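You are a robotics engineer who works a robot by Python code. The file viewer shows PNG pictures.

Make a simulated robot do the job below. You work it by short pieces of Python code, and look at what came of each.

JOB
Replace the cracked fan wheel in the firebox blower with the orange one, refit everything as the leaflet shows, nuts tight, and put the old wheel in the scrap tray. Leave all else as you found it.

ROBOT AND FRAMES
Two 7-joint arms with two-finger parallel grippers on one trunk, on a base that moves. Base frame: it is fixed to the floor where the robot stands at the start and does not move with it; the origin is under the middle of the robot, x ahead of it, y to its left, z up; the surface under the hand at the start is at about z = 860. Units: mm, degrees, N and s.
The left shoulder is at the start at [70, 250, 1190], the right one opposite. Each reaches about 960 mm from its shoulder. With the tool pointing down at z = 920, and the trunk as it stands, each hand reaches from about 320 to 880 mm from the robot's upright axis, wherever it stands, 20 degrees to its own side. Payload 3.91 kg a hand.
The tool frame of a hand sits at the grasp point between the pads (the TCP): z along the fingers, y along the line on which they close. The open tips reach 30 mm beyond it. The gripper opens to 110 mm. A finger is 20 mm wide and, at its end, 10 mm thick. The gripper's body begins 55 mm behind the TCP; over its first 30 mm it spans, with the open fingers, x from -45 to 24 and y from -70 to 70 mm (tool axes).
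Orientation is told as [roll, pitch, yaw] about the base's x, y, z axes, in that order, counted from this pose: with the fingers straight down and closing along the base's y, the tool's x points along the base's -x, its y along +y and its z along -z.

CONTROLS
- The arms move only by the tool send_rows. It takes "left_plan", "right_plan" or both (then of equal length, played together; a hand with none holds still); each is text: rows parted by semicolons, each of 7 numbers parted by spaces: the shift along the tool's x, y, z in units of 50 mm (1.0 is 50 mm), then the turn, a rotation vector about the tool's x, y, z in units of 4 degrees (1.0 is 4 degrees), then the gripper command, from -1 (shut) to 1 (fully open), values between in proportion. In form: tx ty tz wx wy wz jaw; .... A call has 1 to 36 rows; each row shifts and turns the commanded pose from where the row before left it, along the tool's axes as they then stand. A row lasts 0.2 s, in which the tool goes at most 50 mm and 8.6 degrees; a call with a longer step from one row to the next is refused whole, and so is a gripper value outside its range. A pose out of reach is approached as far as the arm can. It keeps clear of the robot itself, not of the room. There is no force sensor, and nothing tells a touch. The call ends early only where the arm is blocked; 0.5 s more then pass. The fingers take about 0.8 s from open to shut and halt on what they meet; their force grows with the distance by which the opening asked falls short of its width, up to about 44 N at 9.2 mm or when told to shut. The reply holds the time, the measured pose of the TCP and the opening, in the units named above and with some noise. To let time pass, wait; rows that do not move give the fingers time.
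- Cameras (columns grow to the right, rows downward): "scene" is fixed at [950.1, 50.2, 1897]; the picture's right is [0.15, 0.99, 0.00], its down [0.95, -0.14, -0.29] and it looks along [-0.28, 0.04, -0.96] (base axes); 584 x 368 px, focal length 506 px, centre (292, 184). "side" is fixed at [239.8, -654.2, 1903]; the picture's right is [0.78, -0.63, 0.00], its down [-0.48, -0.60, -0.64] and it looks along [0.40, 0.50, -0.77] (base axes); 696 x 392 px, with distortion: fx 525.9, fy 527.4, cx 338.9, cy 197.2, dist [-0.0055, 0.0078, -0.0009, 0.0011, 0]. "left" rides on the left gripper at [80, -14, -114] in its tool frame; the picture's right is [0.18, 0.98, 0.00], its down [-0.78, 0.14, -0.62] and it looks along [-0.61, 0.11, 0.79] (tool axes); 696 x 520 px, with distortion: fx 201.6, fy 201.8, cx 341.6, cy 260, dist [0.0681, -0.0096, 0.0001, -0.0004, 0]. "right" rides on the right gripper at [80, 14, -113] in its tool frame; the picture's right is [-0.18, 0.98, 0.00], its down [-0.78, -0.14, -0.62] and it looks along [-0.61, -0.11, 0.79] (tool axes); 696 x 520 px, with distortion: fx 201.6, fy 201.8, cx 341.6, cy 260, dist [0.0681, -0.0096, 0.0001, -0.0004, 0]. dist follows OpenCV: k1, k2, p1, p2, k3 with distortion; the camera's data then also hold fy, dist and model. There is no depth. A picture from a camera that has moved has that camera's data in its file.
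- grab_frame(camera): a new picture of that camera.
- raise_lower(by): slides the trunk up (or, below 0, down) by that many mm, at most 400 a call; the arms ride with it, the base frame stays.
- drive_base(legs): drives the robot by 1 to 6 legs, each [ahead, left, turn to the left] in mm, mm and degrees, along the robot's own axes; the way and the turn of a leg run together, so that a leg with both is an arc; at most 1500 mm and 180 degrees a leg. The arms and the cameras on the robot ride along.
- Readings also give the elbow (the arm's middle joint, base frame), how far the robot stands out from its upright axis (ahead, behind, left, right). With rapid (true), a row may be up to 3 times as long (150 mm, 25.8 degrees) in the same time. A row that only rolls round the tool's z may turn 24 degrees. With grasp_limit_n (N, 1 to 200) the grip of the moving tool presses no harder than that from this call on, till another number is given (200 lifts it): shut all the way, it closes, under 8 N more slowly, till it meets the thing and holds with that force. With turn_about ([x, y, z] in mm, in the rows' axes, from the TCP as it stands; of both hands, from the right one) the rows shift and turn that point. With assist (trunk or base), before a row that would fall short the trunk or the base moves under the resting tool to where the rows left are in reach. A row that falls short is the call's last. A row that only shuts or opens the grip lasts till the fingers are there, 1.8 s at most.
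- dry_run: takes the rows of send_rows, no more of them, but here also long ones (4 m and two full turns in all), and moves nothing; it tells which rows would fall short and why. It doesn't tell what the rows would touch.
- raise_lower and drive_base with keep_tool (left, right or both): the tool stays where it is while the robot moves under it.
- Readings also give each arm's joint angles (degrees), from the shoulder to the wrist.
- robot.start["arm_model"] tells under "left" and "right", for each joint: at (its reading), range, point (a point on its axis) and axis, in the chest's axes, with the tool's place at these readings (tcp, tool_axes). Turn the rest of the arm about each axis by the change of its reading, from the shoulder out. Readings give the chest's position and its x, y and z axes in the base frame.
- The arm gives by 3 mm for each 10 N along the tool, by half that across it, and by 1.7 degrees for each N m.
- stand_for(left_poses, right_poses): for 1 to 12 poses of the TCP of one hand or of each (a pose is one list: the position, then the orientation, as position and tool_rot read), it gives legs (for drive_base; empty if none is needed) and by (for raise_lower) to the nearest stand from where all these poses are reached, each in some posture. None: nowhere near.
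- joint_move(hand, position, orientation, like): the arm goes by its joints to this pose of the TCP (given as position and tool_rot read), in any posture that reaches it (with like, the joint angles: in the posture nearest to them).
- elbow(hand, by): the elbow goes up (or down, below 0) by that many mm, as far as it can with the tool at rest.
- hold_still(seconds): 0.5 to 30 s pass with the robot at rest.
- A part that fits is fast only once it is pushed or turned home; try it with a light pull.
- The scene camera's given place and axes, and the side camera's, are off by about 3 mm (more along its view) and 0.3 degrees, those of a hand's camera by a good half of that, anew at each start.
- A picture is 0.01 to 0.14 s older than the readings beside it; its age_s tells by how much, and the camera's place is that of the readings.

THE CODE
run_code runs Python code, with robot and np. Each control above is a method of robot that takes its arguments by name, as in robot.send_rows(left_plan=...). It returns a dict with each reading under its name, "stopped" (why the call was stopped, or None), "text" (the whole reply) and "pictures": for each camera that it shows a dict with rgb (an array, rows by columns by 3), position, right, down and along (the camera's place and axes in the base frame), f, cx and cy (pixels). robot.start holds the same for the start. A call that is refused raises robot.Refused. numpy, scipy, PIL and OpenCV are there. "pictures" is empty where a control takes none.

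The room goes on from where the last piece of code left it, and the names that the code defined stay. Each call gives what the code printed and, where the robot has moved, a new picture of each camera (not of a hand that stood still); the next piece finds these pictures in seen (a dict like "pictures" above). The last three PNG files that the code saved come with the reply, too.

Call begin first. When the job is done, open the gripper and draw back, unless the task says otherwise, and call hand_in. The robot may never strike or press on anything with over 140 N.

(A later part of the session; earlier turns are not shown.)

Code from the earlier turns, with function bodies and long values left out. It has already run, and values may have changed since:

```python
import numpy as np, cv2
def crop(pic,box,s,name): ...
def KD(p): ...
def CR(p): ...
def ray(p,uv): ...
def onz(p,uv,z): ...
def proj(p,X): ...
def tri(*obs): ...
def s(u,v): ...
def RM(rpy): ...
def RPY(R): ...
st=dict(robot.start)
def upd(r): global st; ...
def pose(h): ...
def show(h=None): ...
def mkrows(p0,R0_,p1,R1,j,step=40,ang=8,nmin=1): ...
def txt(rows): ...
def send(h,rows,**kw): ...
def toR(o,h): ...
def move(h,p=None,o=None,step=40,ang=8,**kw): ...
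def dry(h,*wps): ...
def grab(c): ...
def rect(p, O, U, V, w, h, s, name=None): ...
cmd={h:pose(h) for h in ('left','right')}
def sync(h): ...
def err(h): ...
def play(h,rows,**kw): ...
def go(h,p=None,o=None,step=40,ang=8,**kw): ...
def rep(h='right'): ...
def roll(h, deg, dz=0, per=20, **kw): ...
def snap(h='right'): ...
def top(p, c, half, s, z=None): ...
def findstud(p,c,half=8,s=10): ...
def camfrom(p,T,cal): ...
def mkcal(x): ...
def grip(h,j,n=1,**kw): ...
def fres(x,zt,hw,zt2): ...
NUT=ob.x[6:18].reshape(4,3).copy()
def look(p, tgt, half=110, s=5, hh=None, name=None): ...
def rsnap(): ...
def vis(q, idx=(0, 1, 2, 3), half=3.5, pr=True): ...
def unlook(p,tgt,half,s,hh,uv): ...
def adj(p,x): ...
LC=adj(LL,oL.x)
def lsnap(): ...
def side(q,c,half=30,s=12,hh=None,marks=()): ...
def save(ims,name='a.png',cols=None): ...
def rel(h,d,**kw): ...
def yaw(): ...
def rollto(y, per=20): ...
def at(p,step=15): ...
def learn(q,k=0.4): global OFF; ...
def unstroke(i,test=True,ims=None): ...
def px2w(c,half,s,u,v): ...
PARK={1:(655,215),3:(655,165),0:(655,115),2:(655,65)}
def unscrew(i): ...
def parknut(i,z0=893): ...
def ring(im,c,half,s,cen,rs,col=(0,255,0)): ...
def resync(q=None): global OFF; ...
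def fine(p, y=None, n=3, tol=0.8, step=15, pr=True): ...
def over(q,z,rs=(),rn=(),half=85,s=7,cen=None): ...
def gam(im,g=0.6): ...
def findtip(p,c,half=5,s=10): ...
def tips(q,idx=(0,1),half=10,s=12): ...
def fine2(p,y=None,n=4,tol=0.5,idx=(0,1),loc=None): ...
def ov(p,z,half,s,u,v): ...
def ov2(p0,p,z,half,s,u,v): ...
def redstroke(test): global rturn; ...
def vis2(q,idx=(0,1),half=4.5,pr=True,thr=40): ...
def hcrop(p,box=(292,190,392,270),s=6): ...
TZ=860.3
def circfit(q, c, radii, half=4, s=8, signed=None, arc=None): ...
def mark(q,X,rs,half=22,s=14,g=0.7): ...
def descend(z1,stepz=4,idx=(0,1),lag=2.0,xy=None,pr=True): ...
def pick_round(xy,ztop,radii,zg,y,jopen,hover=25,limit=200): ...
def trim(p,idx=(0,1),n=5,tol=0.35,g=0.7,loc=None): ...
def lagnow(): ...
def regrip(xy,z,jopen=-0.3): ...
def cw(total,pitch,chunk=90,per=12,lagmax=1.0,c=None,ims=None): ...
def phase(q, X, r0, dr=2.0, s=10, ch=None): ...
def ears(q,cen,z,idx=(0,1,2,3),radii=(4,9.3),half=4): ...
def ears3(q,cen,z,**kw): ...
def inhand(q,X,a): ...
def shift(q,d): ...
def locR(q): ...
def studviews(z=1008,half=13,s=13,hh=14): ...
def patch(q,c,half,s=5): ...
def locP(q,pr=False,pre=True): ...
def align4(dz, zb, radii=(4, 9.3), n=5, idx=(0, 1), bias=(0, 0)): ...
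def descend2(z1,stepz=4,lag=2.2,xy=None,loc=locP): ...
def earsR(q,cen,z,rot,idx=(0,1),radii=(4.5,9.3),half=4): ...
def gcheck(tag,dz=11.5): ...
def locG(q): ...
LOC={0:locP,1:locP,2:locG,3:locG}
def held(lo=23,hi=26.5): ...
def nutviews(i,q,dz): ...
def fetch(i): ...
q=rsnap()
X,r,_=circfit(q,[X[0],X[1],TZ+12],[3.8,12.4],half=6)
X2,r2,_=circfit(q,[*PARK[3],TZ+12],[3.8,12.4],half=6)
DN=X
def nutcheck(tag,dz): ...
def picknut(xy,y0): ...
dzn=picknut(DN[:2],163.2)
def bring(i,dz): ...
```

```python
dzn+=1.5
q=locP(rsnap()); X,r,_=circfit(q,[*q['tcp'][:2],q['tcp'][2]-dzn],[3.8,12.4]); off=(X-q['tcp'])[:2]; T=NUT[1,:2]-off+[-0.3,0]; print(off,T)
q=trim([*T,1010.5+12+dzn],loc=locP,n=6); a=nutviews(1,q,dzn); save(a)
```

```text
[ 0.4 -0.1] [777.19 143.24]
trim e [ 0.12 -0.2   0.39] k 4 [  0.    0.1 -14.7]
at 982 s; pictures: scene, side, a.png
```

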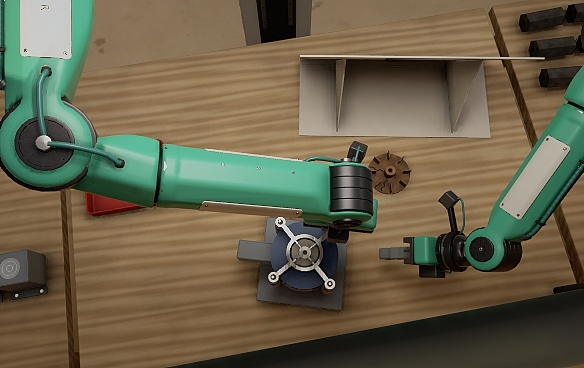

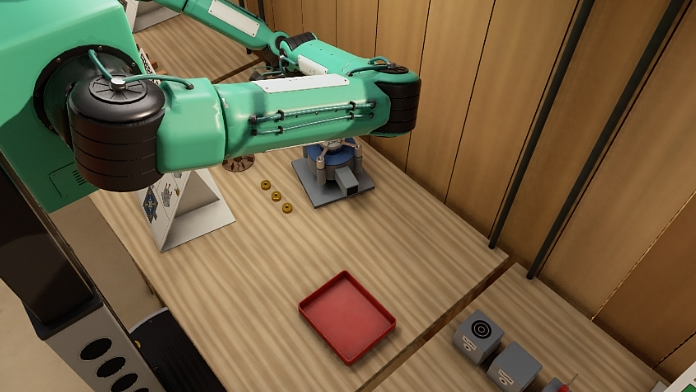

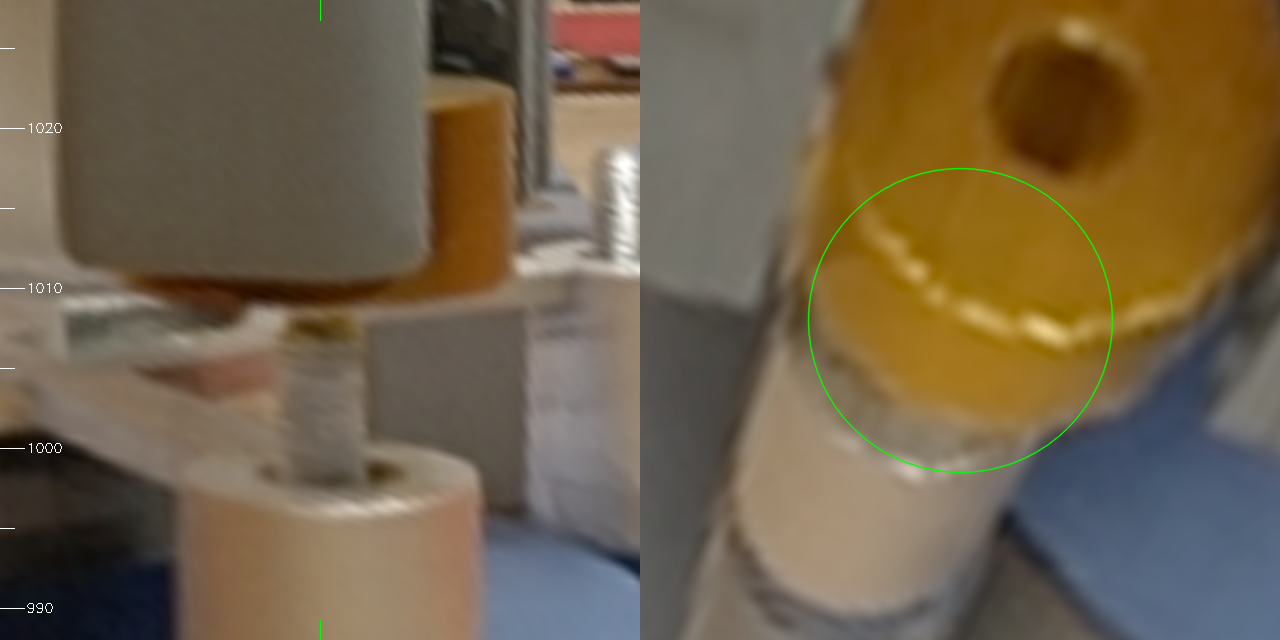

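```python
on={}
def runon(i,T,dz):
    q,ok=descend2(1002+12+dz-1.6,stepz=2.5,xy=T,loc=LOC[i],lag=3.2); held(); c=[*NUT[i,:2],1010]; ims=[gam(side(lsnap(),c,22,7),0.8)]
    if not ok or q['tcp'][2]>1002+12+dz+1.8: save(ims); print('not down'); return False
    n,h=cw(60,1.0,c=c,ims=ims); n2,h=cw(180,1.0); on[i]=(n+n2)/360
    grip('right',-0.3,grasp_limit_n=200)
    for k in range(4):
        regrip(NUT[i,:2],max(1033-on[i],1029.5)); n,hard=cw(270,1.0,c=c,ims=ims); on[i]+=n/360
        if hard: break
    grip('right',-0.25); print('nut',i,'on %.2f'%on[i]); rel('right',[0,0,35],step=10); ims.append(gam(side(lsnap(),c,22,7),0.8)); save(ims,cols=4); return True
runon(1,T,dzn)
```

```text
aim 1042.0 [ 777.35  142.97 1041.68] [  0.    0.1 -14.7] 24.6
aim 1039.5 [ 777.38  143.76 1040.48] [  0.    0.2 -14.6] 24.6
aim 1037.0 [ 776.68  143.95 1037.11] [  0.1   0.1 -14.6] 24.6
aim 1034.5 [ 777.28  144.29 1035.84] [  0.2   0.3 -14.6] 24.6
aim 1034.0 [ 777.21  144.32 1035.81] [  0.2   0.3 -14.6] 24.6
 turned 60 -0.1/24.6
 turned 180 0.1/24.6 -0.1/24.6
regrip e [0.72 0.03 1.05] w 24.1
 turned 270 -0.0/24.1 -0.0/24.1 -0.1/24.1
regrip e [-0.87  0.36 -0.38] w 24.1
 turned 270 -0.4/24.0 -0.2/24.0 -0.2/24.0
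regrip e [-0.14  1.36 -0.99] w 24.1
 turned 270 -0.2/24.0 0.0/24.0 -0.2/24.0
regrip e [0.14 0.35 0.39] w 24.0
 turned 270 -0.1/23.9 -0.0/23.9 -0.0/23.9
nut 1 on 3.67
at 1045 s; pictures: scene, right, side, a.png
```

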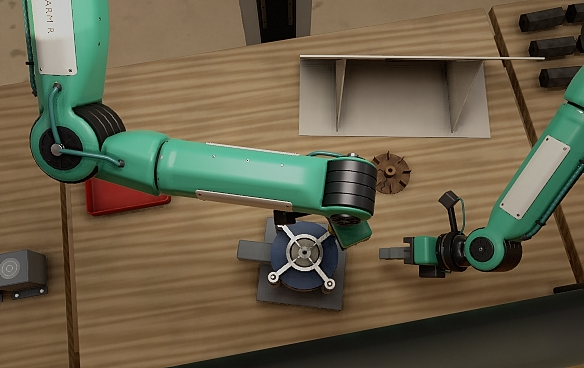

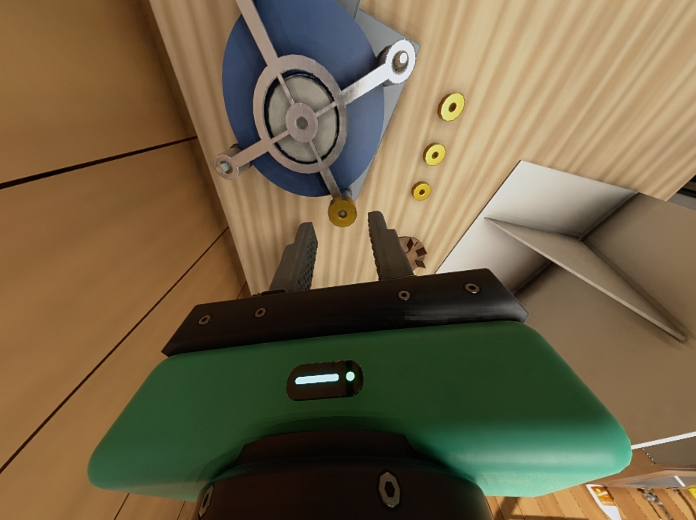

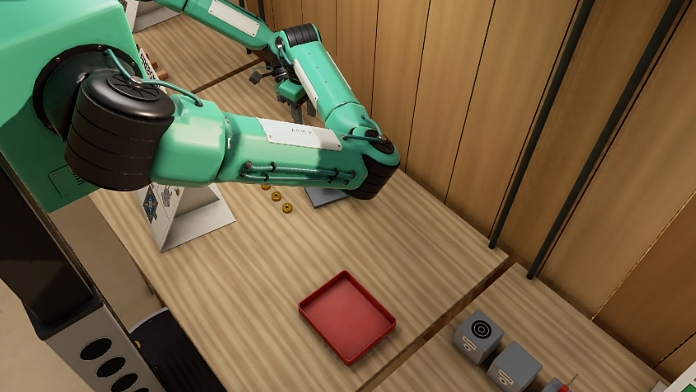

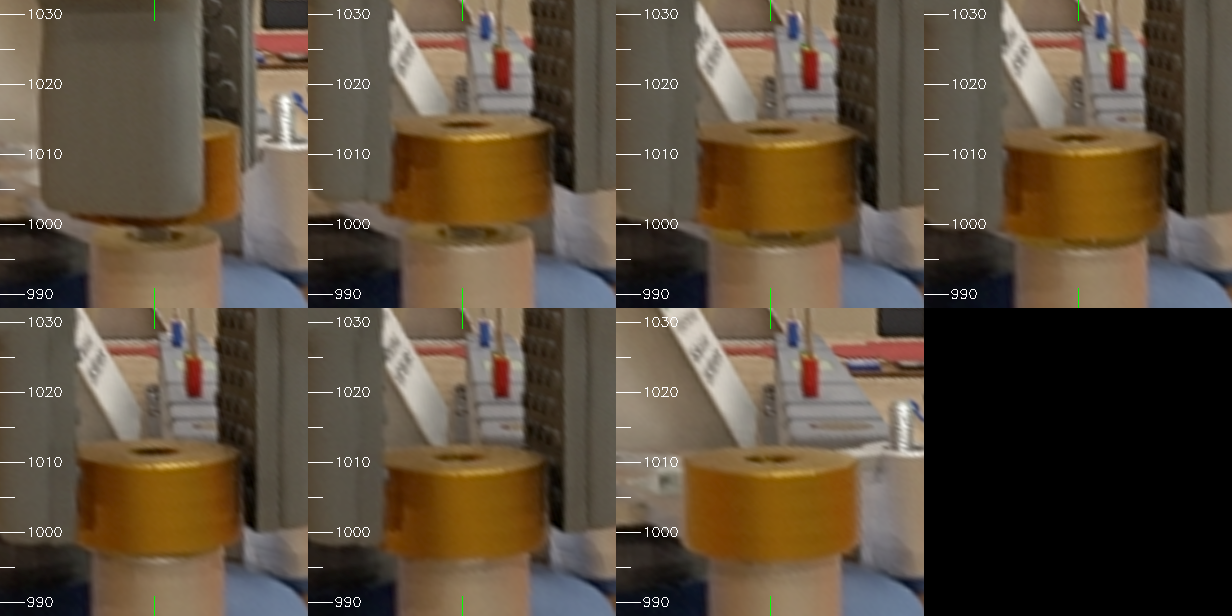

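```python
def fetch(i):
    p=cmd['right'][0].copy(); resync(); go('right',[p[0],p[1],1070],[0,0,round((yaw()-15)/30)*30+15],step=25); rollto(120); at([*PARK[i],1070],step=35)
    dz=picknut(PARK[i],120)+1.4
    return bring(i,dz),dz
def bring(i,dz):
    p=cmd['right'][0].copy()
    for z in (960,1015,1066):
        go('right',[p[0],p[1],z],step=10); nutcheck('z%d'%z,dz)
    go('right',[*NUT[i,:2],1066],step=12); held(); rollto(345,per=10); nutcheck('over',dz)
    fine([*NUT[i,:2],1056],-15); q=LOC[i](rsnap()); X,r,_=circfit(q,[*q['tcp'][:2],q['tcp'][2]-dz],[3.8,12.4]); off=(X-q['tcp'])[:2]; print('dz',dz,'nut offset',off,r)
    T=NUT[i,:2]-off+[-0.3,0]; q=trim([*T,1011+12+dz],loc=LOC[i],n=6); save(nutviews(i,q,dz)); return T
T,dzn=fetch(3)
```

```text
fine [655. 165. 925.] e [ 0.47 -0.16  0.34] er [-0.26 -0.15  0.  ] k 2
phase 24.8 yaw 129.8
 offset [  0.71  -0.48 -21.21] phase 27.4
grip dz 21.7 w 24.6 in hand [0.54 0.06] [4.1, 12.4]
lift w 24.6 in hand [0.52 0.28] [3.8, 12.4]
z960 w 24.6 in hand [-0.11 -0.09] [4.1, 12.700000000000001]
z1015 w 24.6 in hand [-0.21 -0.08] [4.1, 12.700000000000001]
z1066 w 24.6 in hand [-0.69 -0.18] [3.5, 12.4]
over w 24.6 in hand [-0.35 -0.16] [3.1999999999999997, 12.700000000000001]
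fine [ 847.65   22.79 1056.  ] e [ 0.36 -0.07 -0.82] er [ 0.19 -0.05  0.2 ] k 2
dz 23.132028903872673 nut offset [ 0.3 -0.1] [3.1999999999999997, 12.700000000000001]
trim e [-0.64 -0.24  0.02] k 5 [  0.2   0.1 -14.8]
at 1076 s; pictures: scene, right, side, a.png
```

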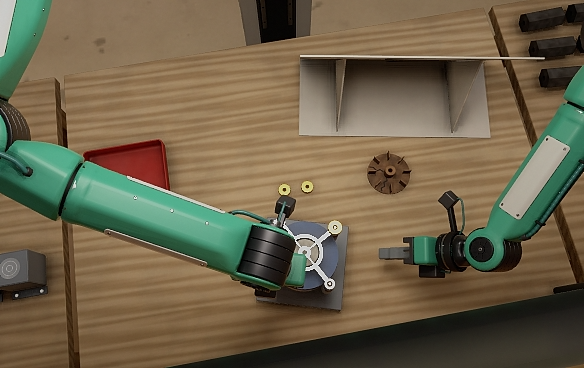

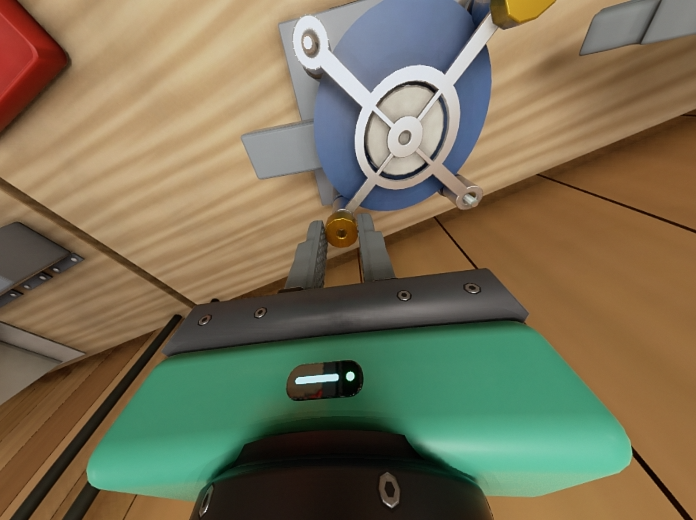

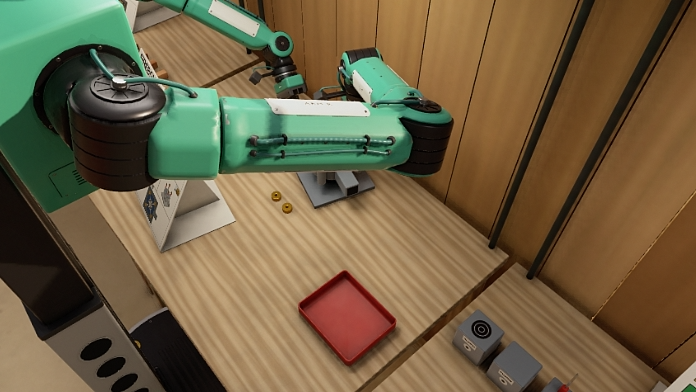

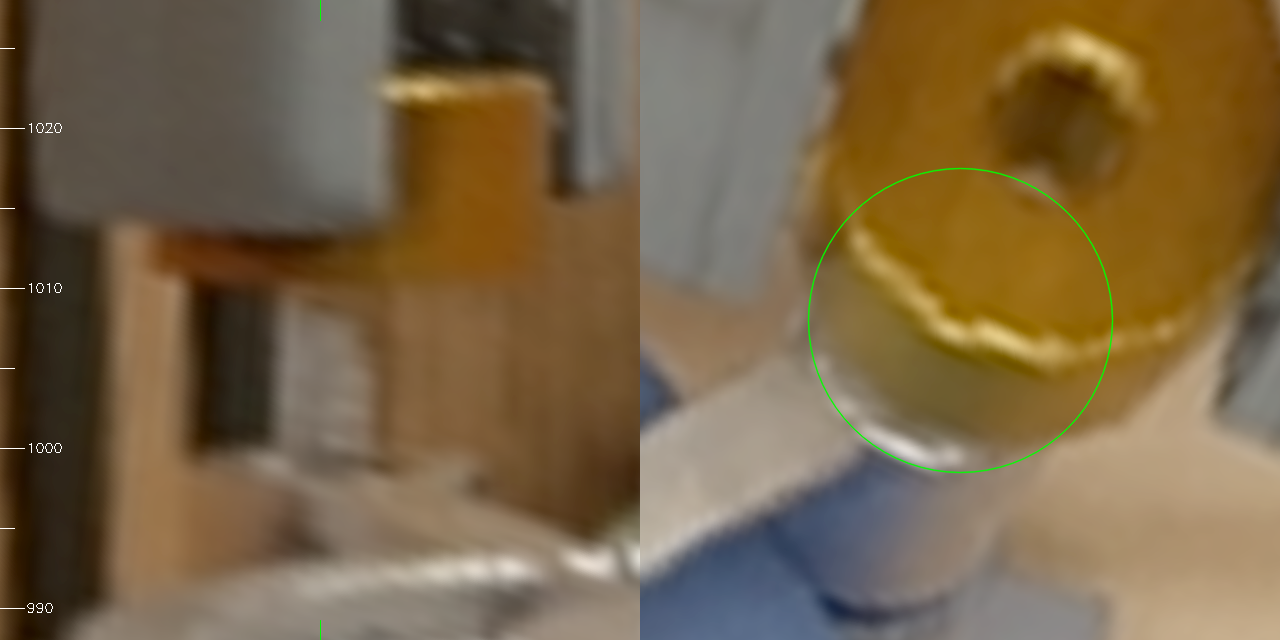

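```python
def nudge(i,du,dz):
    # du: how far the nut is to the right of the stud in the left camera's view
    d=NUT[i]-LC['position'];d[2]=0;d/=np.linalg.norm(d);U=np.cross(d,[0,0,1.])
    q=LOC[i](rsnap()); T=q['tcp'][:2]-du*U[:2]; q=trim([*T,q['tcp'][2]],loc=LOC[i],n=4,tol=0.3); save(nutviews(i,q,dz)); print(T,q['tcp']); return T
T=nudge(3,1.5,dzn)
```

```text
trim e [ 0.22 -0.2   0.56] k 3 [  0.1   0.1 -14.8]
[847.87  23.01] [ 848.08   22.8  1046.72]
at 1077 s; pictures: scene, side, a.png
```

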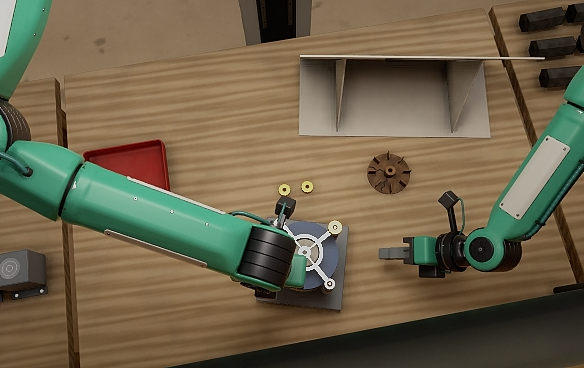

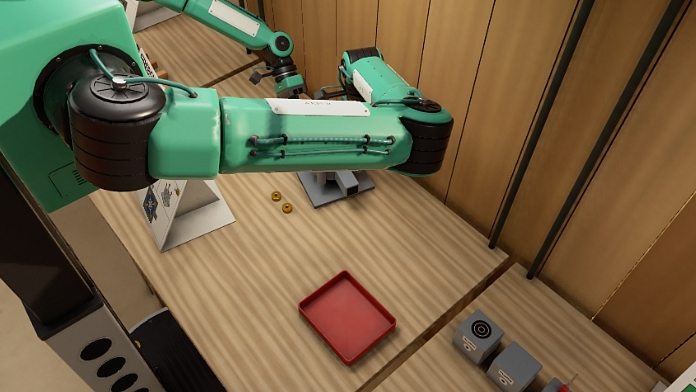

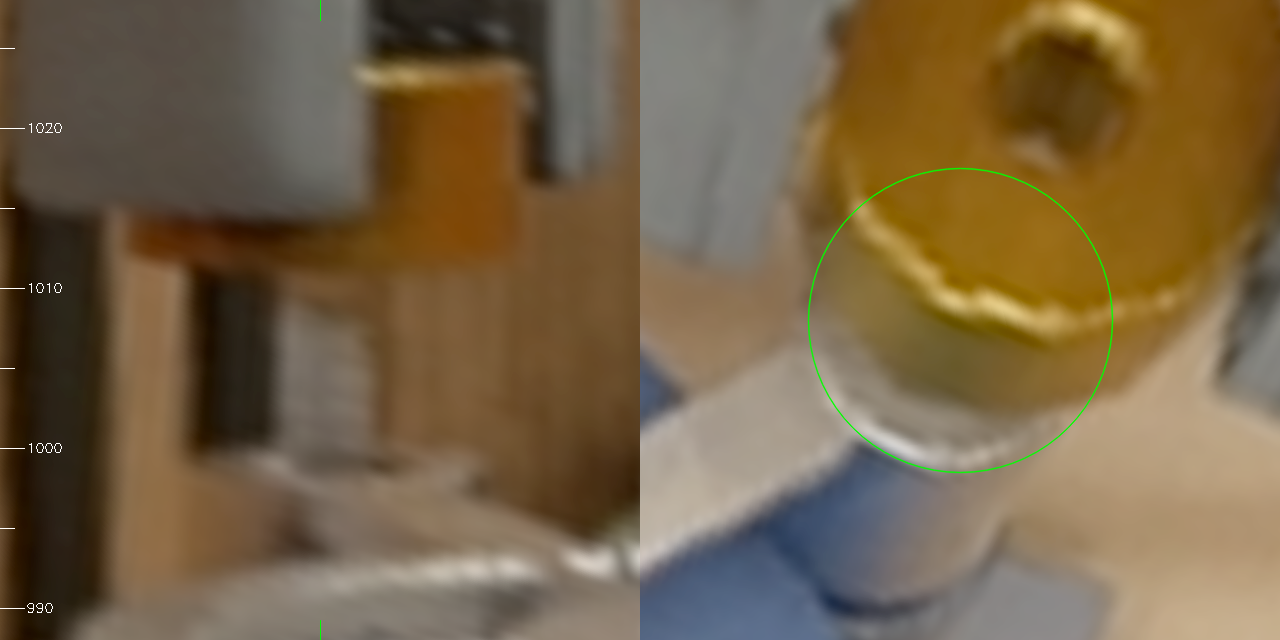

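```python
runon(3,T,dzn)
```

```text
aim 1044.2 [ 848.53   23.15 1043.37] [  0.1   0.1 -14.8] 24.6
aim 1041.7 [ 848.46   22.45 1040.51] [  0.2   0.1 -14.8] 24.6
aim 1039.2 [ 847.96   22.9  1037.56] [  0.2   0.1 -14.8] 24.6
aim 1036.7 [ 847.83   22.8  1037.37] [  0.1   0.1 -14.8] 24.6
aim 1035.5 [ 847.93   22.9  1037.37] [  0.1   0.1 -14.8] 24.6
 turned 60 0.3/24.6
 turned 180 -0.4/24.6 -0.3/24.6
regrip e [-0.3   2.07  0.27] w 24.2
 turned 270 0.0/24.1 -0.3/24.1 -0.1/24.1
regrip e [-0.74  1.05 -1.13] w 24.1
 turned 270 0.2/24.0 0.1/24.0 -0.2/24.1
regrip e [ 0.76 -0.65 -0.41] w 24.4
 turned 270 -0.2/24.3 -0.0/24.3 0.1/24.3
regrip e [ 0.01 -0.97 -0.08] w 24.2
 turned 270 -0.1/24.1 0.0/24.1 -0.3/24.1
nut 3 on 3.67
at 1138 s; pictures: scene, right, side, a.png
```

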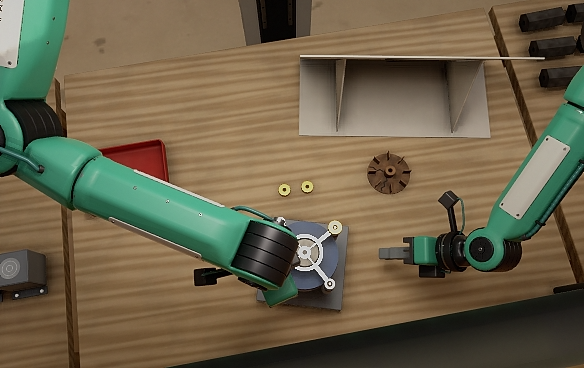

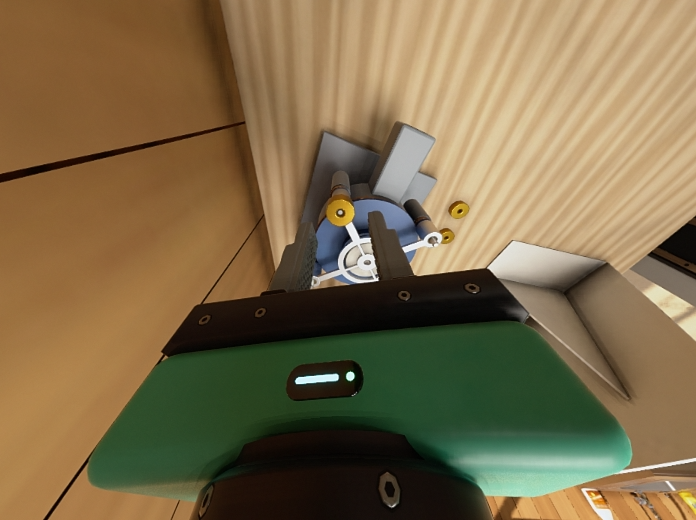

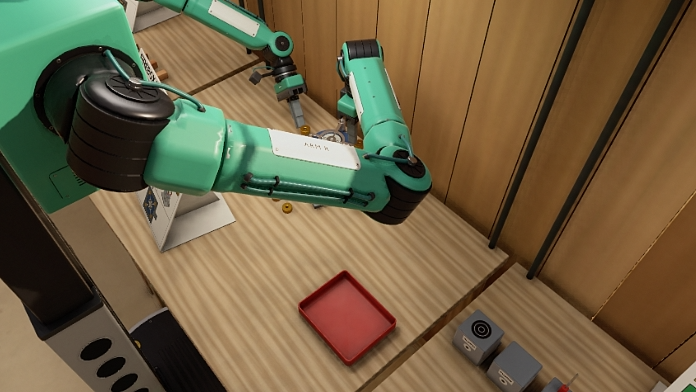

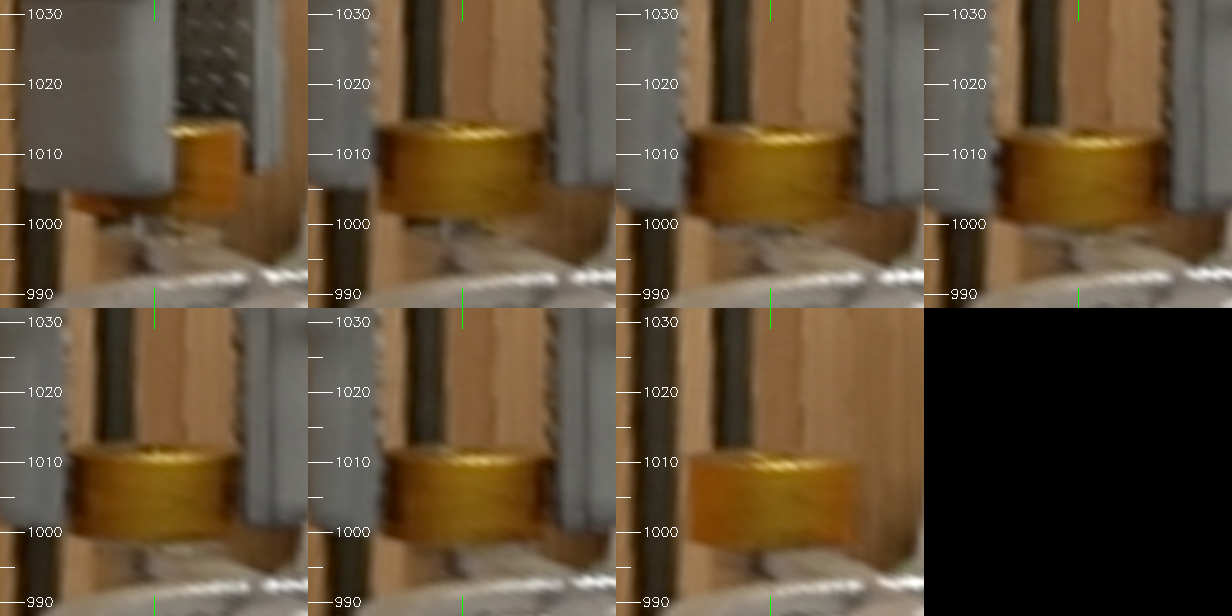

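```python
T,dzn=fetch(0)
```

```text
fine [655. 115. 925.] e [ 0.35  1.21 -0.78] er [-0.14  0.04 -0.4 ] k 2
phase 23.9 yaw 128.9
 offset [  1.46  -0.91 -19.51] phase 26.4
grip dz 20.6 w 24.4 in hand [-0.36 -0.44] [3.5, 12.4]
lift w 24.4 in hand [-0.71  0.67] [3.5, 12.4]
z960 w 24.4 in hand [-1.37 -0.15] [3.8, 12.4]
z1015 w 24.4 in hand [-1.36 -0.01] [3.8, 12.4]
z1066 w 24.4 in hand [-1.43 -0.08] [4.1, 12.4]
over w 24.4 in hand [-1.21 -0.05] [3.8, 12.4]
fine [ 752.59   48.06 1056.  ] e [-0.06 -0.   -0.78] er [ 0.27  0.24 -0.1 ] k 1
dz 22.005990999505023 nut offset [ 1.1 -0.1] [3.8, 12.4]
trim e [-0.11 -0.02 -0.29] k 5 [  0.3   0.3 -15.1]
at 1167 s; pictures: scene, right, side, a.png
```

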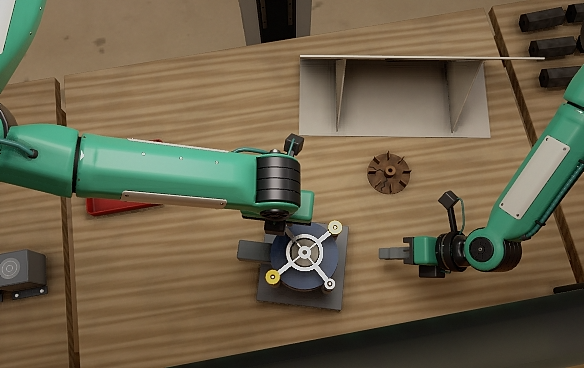

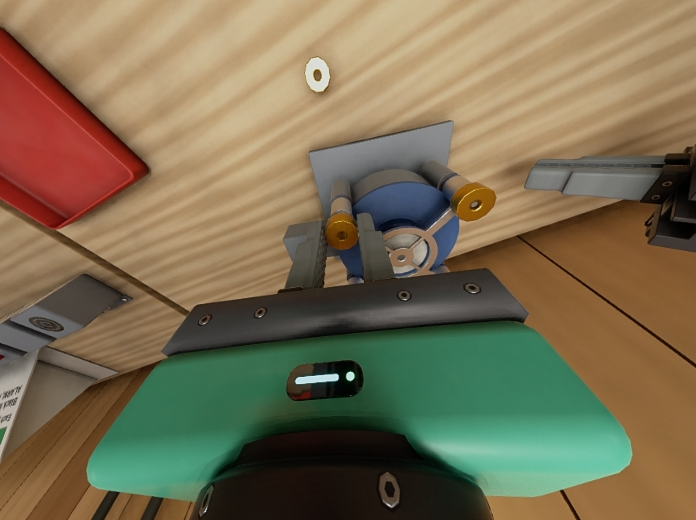

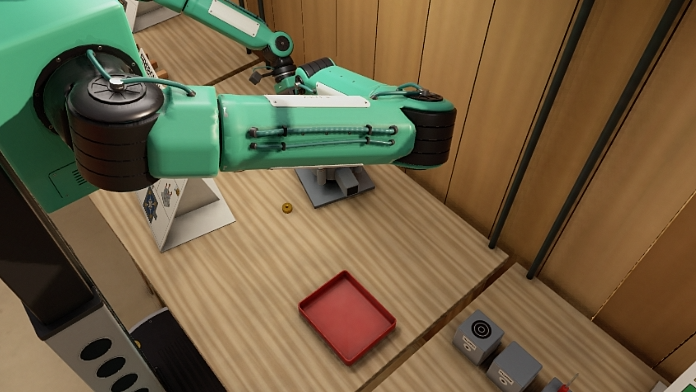

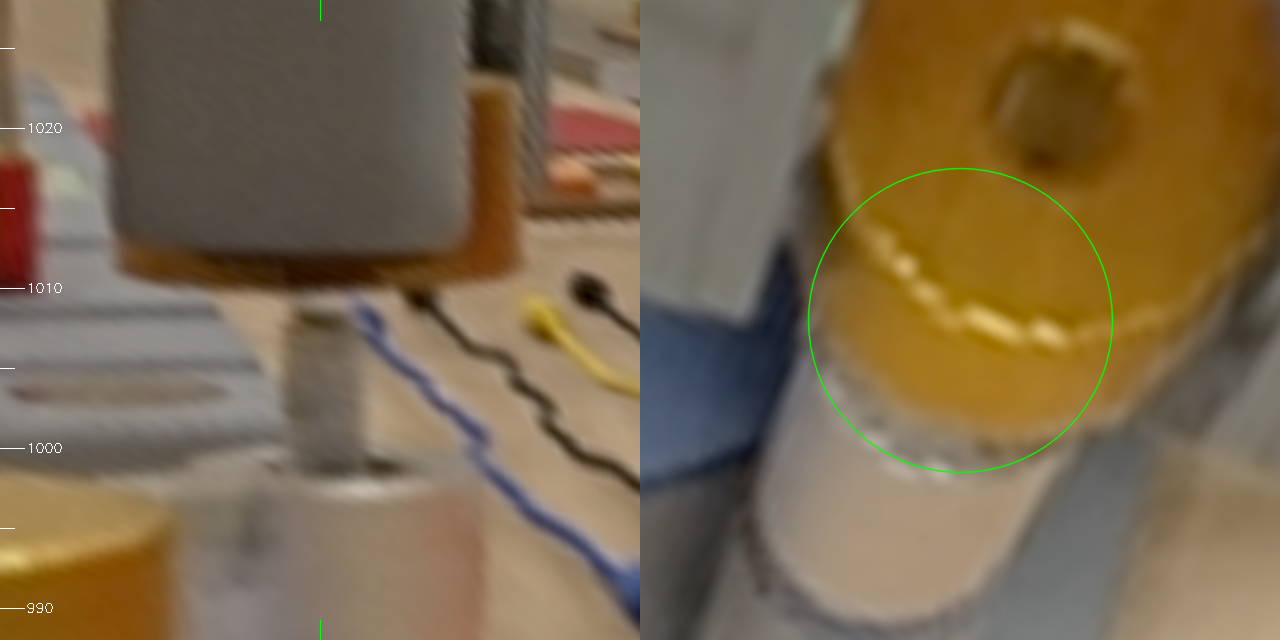

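```python
rep()
print(T,dzn,on)
```

```text
right cmd [ 750.19   48.32 1044.55] [  0.   0. -15.] err [ 0.71  0.08 -0.65] [ 0.37  0.21 -0.1 ] w 24.4 q [76.4, 25.0, -109.4, 101.1, -108.2, 68.2, -83.2] t 1167.3
[751.19  48.16] 22.005990999505023 {1: 3.6666666666666665, 3: 3.6666666666666665}
at 1167 s; pictures: none, as the robot has not moved
```

```python
runon(0,T,dzn); rep()
```

```text
aim 1042.3 [ 750.26   47.51 1043.1 ] [  0.3   0.3 -15.1] 24.4
aim 1039.8 [ 750.29   48.19 1041.15] [  0.3   0.3 -15.1] 24.4
aim 1037.3 [ 751.28   48.21 1038.64] [  0.2   0.4 -15.1] 24.4
aim 1034.8 [ 750.94   47.62 1036.11] [  0.2   0.4 -15.1] 24.5
aim 1034.4 [ 750.93   47.66 1036.14] [  0.2   0.4 -15.1] 24.4
 turned 60 0.2/24.4
 turned 180 0.1/24.4 -0.0/24.4
regrip e [ 0.66 -1.06  0.43] w 24.0
 turned 270 0.3/24.1 0.2/24.0 0.3/24.1
regrip e [-0.25 -0.02 -0.72] w 24.4
 turned 270 -0.1/24.4 -0.2/24.4 -0.1/24.4
regrip e [-0.53 -0.02 -0.1 ] w 24.1
 turned 270 -0.2/24.0 0.1/24.0 -0.1/24.0
regrip e [-0.45  0.24 -0.64] w 24.1
 turned 270 0.1/24.0 0.2/24.1 0.4/24.0
nut 0 on 3.67
right cmd [ 752.59   48.06 1064.33] [  0.   0. 105.] err [-0.29  0.44  0.97] [-0.22  0.04  0.3 ] w 41.2 q [52.9, 26.5, -76.9, 102.6, -123.2, 92.4, 146.4] t 1229.4
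at 1229 s; pictures: scene, right, side, a.png
```

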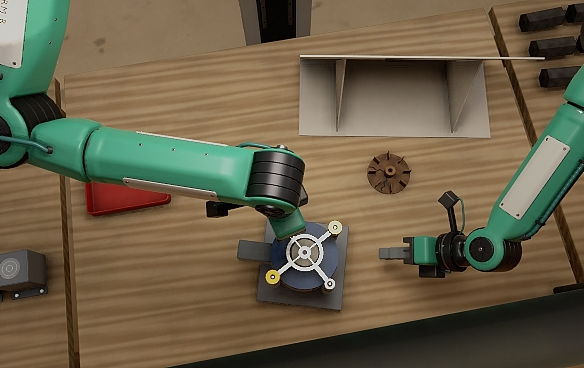

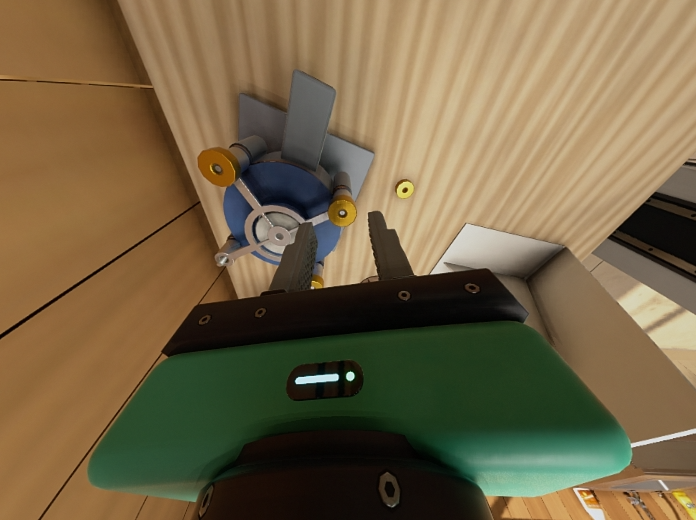

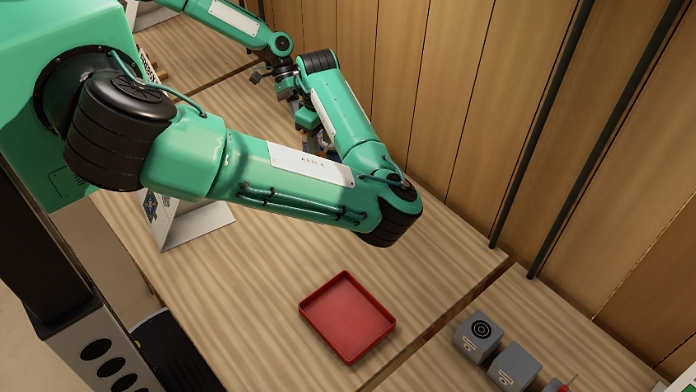

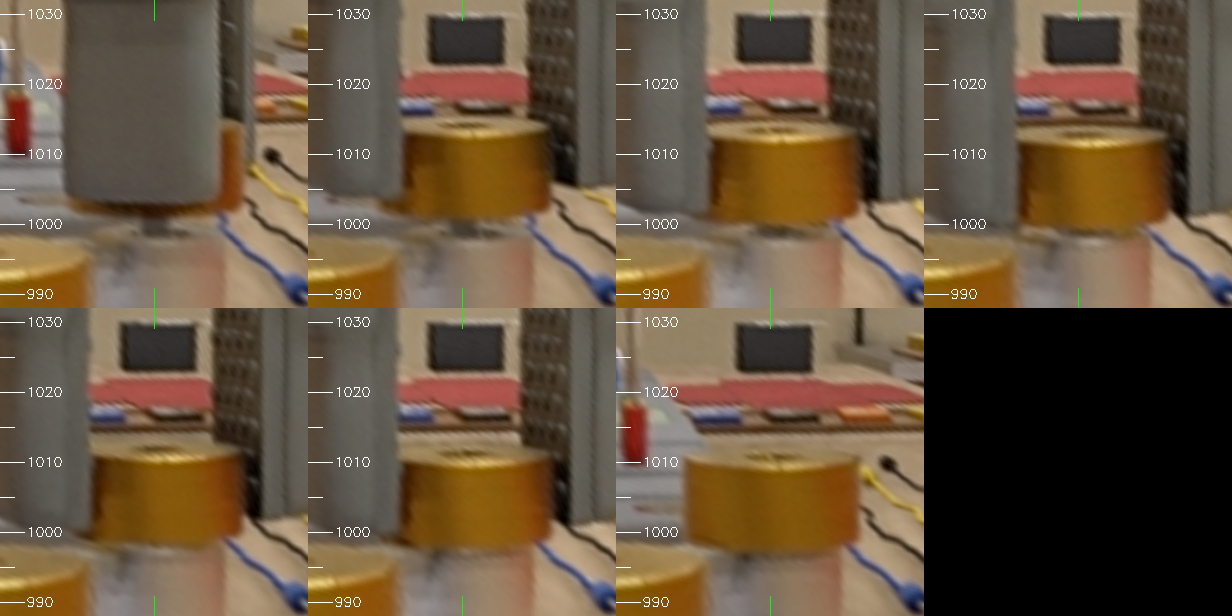

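```python
T,dzn=fetch(2); rep(); print(T,dzn)
```

```text
fine [655.  65. 925.] e [ 0.26  0.68 -0.07] er [ 0.16  0.32 -0.1 ] k 1
phase 29.1 yaw 134.1
 offset [  0.2    0.43 -20.61] phase 29.1
grip dz 21.2 w 24.6 in hand [0.11 0.24] [4.1, 12.1]
lift w 24.6 in hand [0.   0.25] [4.1, 12.1]
z960 w 24.6 in hand [-0.82  0.04] [3.8, 12.4]
z1015 w 24.6 in hand [-0.77  0.19] [3.8, 12.4]
z1066 w 24.6 in hand [-0.82  0.04] [3.8, 12.4]
over w 24.6 in hand [-0.86 -0.24] [3.1999999999999997, 12.700000000000001]
fine [ 873.    117.82 1056.  ] e [-0.45  0.4   0.41] er [-0.25 -0.14 -0.3 ] k 2
dz 22.568317141164833 nut offset [ 0.9 -0.5] [3.1999999999999997, 12.700000000000001]
trim e [-0.45  0.1   0.25] k 5 [ -0.2  -0.2 -15.3]
right cmd [ 872.23  117.68 1044.04] [  0.   0. -15.] err [-0.73  1.02  0.66] [-0.25 -0.14 -0.3 ] w 24.6 q [72.6, 10.8, -99.3, 72.1, -103.5, 73.1, -99.9] t 1261.1
[871.8  118.32] 22.568317141164833
at 1261 s; pictures: scene, right, side, a.png
```

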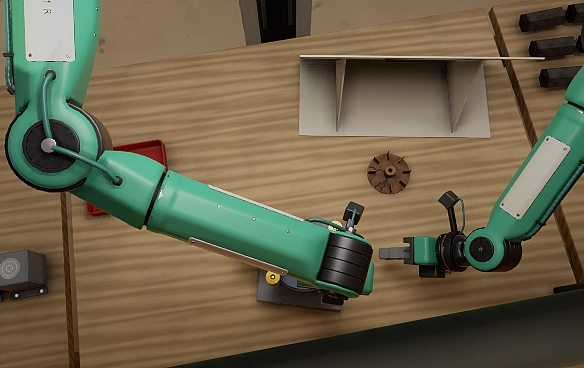

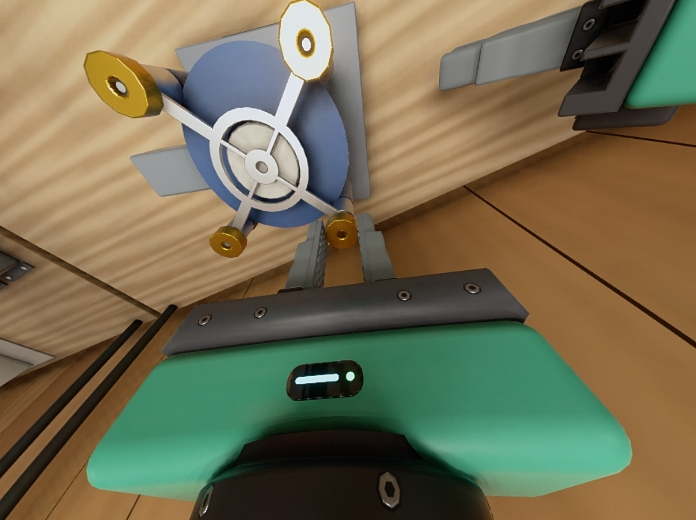

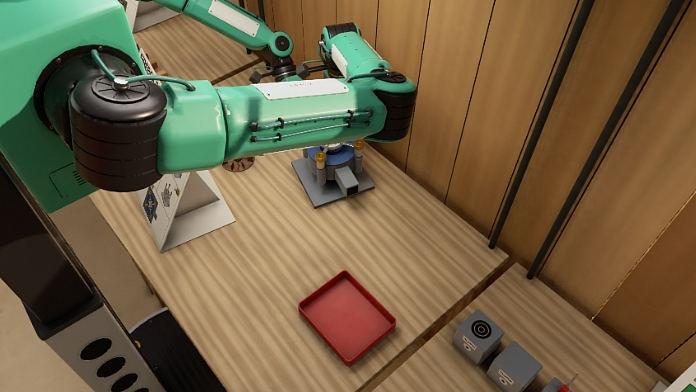

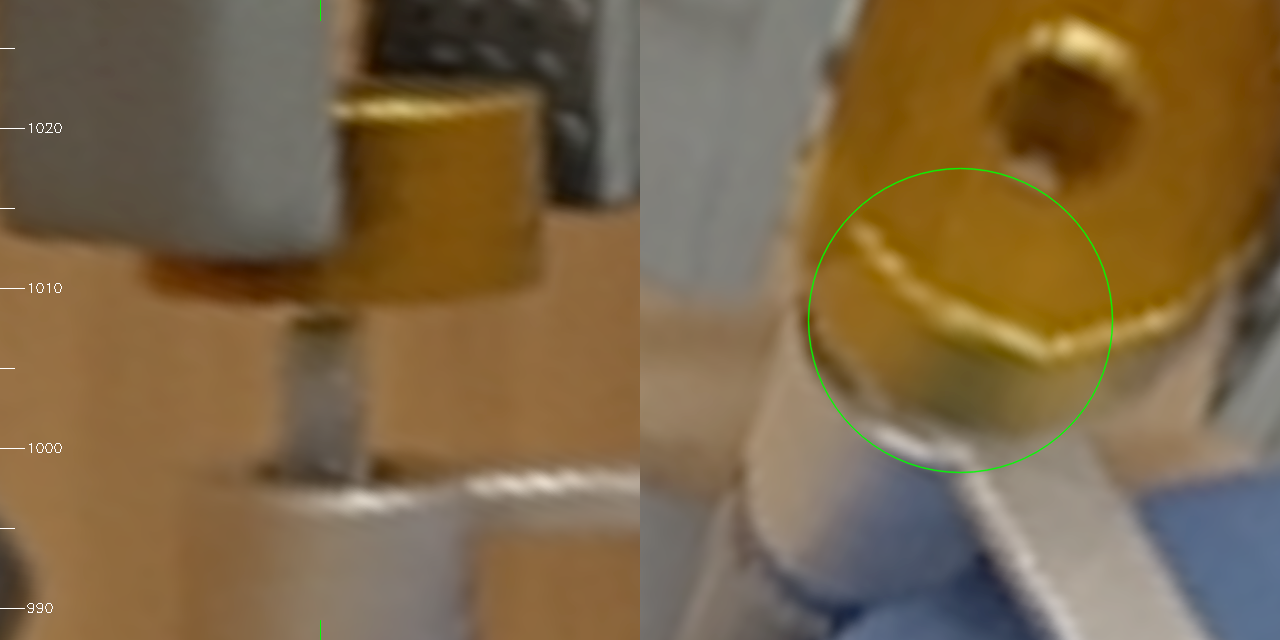

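```python
T=nudge(2,1.1,dzn); rep()
```

```text
trim e [-0.04 -0.27  0.25] k 3 [ -0.2  -0.2 -15.3]
[872.34 118.89] [ 872.29  118.62 1046.06]
right cmd [ 872.99  118.73 1044.57] [  0.   0. -15.] err [-0.19  0.57  0.63] [-0.25 -0.14 -0.3 ] w 24.6 q [72.7, 10.7, -99.2, 72.0, -103.4, 73.2, -100.0] t 1262.4
at 1262 s; pictures: scene, side, a.png
```

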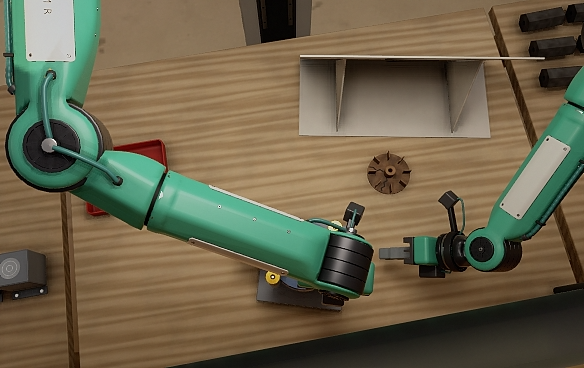

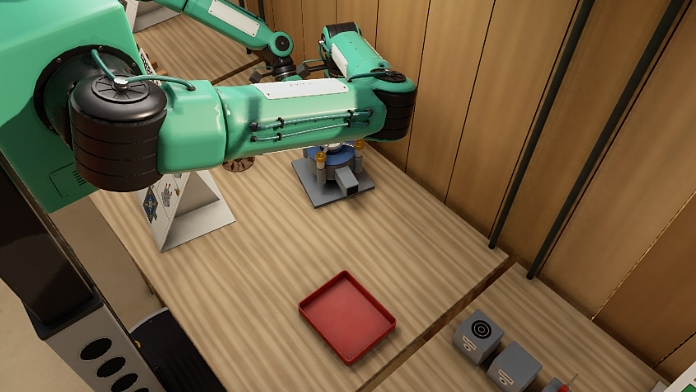

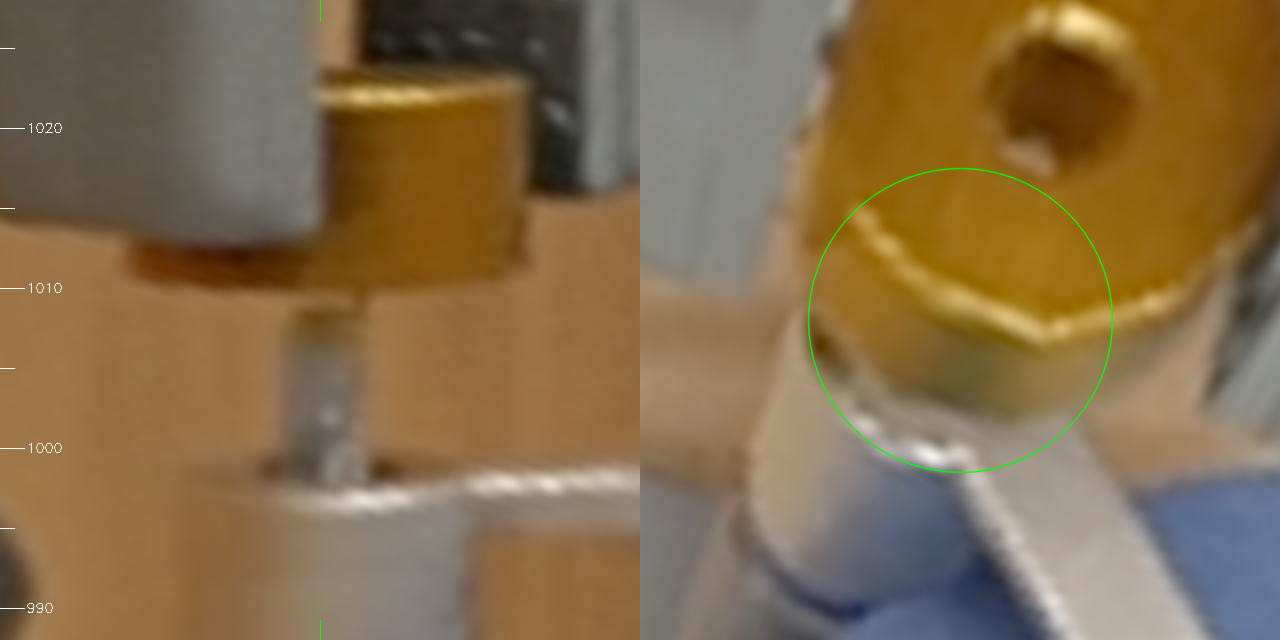

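```python
runon(2,T,dzn); rep()
```

```text
aim 1043.6 [ 871.7   119.94 1044.43] [ -0.3  -0.2 -15.2] 24.6
aim 1041.1 [ 872.23  118.84 1041.2 ] [ -0.3  -0.3 -15.4] 24.6
aim 1038.6 [ 872.33  118.41 1038.09] [ -0.2  -0.1 -15.2] 24.6
aim 1036.1 [ 872.57  117.98 1036.43] [ -0.3  -0.2 -15.3] 24.7
aim 1035.0 [ 872.51  118.05 1036.4 ] [ -0.3  -0.3 -15.3] 24.6
 turned 60 0.4/24.6
 turned 180 -0.0/24.6 0.1/24.6
regrip e [ 1.46 -0.54 -0.83] w 24.2
 turned 270 -0.2/24.2 0.0/24.1 -0.1/24.1
regrip e [ 0.77  1.28 -0.3 ] w 24.3
 turned 270 -0.2/24.3 -0.2/24.3 0.0/24.2
regrip e [ 1.4  -0.28  0.08] w 24.0
 turned 270 -0.3/24.0 -0.2/24.0 -0.1/23.9
regrip e [ 0.43 -1.35 -0.  ] w 24.2
 turned 270 -0.3/24.1 -0.2/24.1 -0.5/24.1
nut 2 on 3.67
right cmd [ 872.7   118.77 1064.34] [  0.   0. 105.] err [ 2.   -1.77  0.96] [ 0.16  0.56 -0.2 ] w 41.1 q [61.0, 10.9, -77.4, 73.1, -118.7, 87.7, 134.8] t 1325.6
at 1326 s; pictures: scene, right, side, a.png
```

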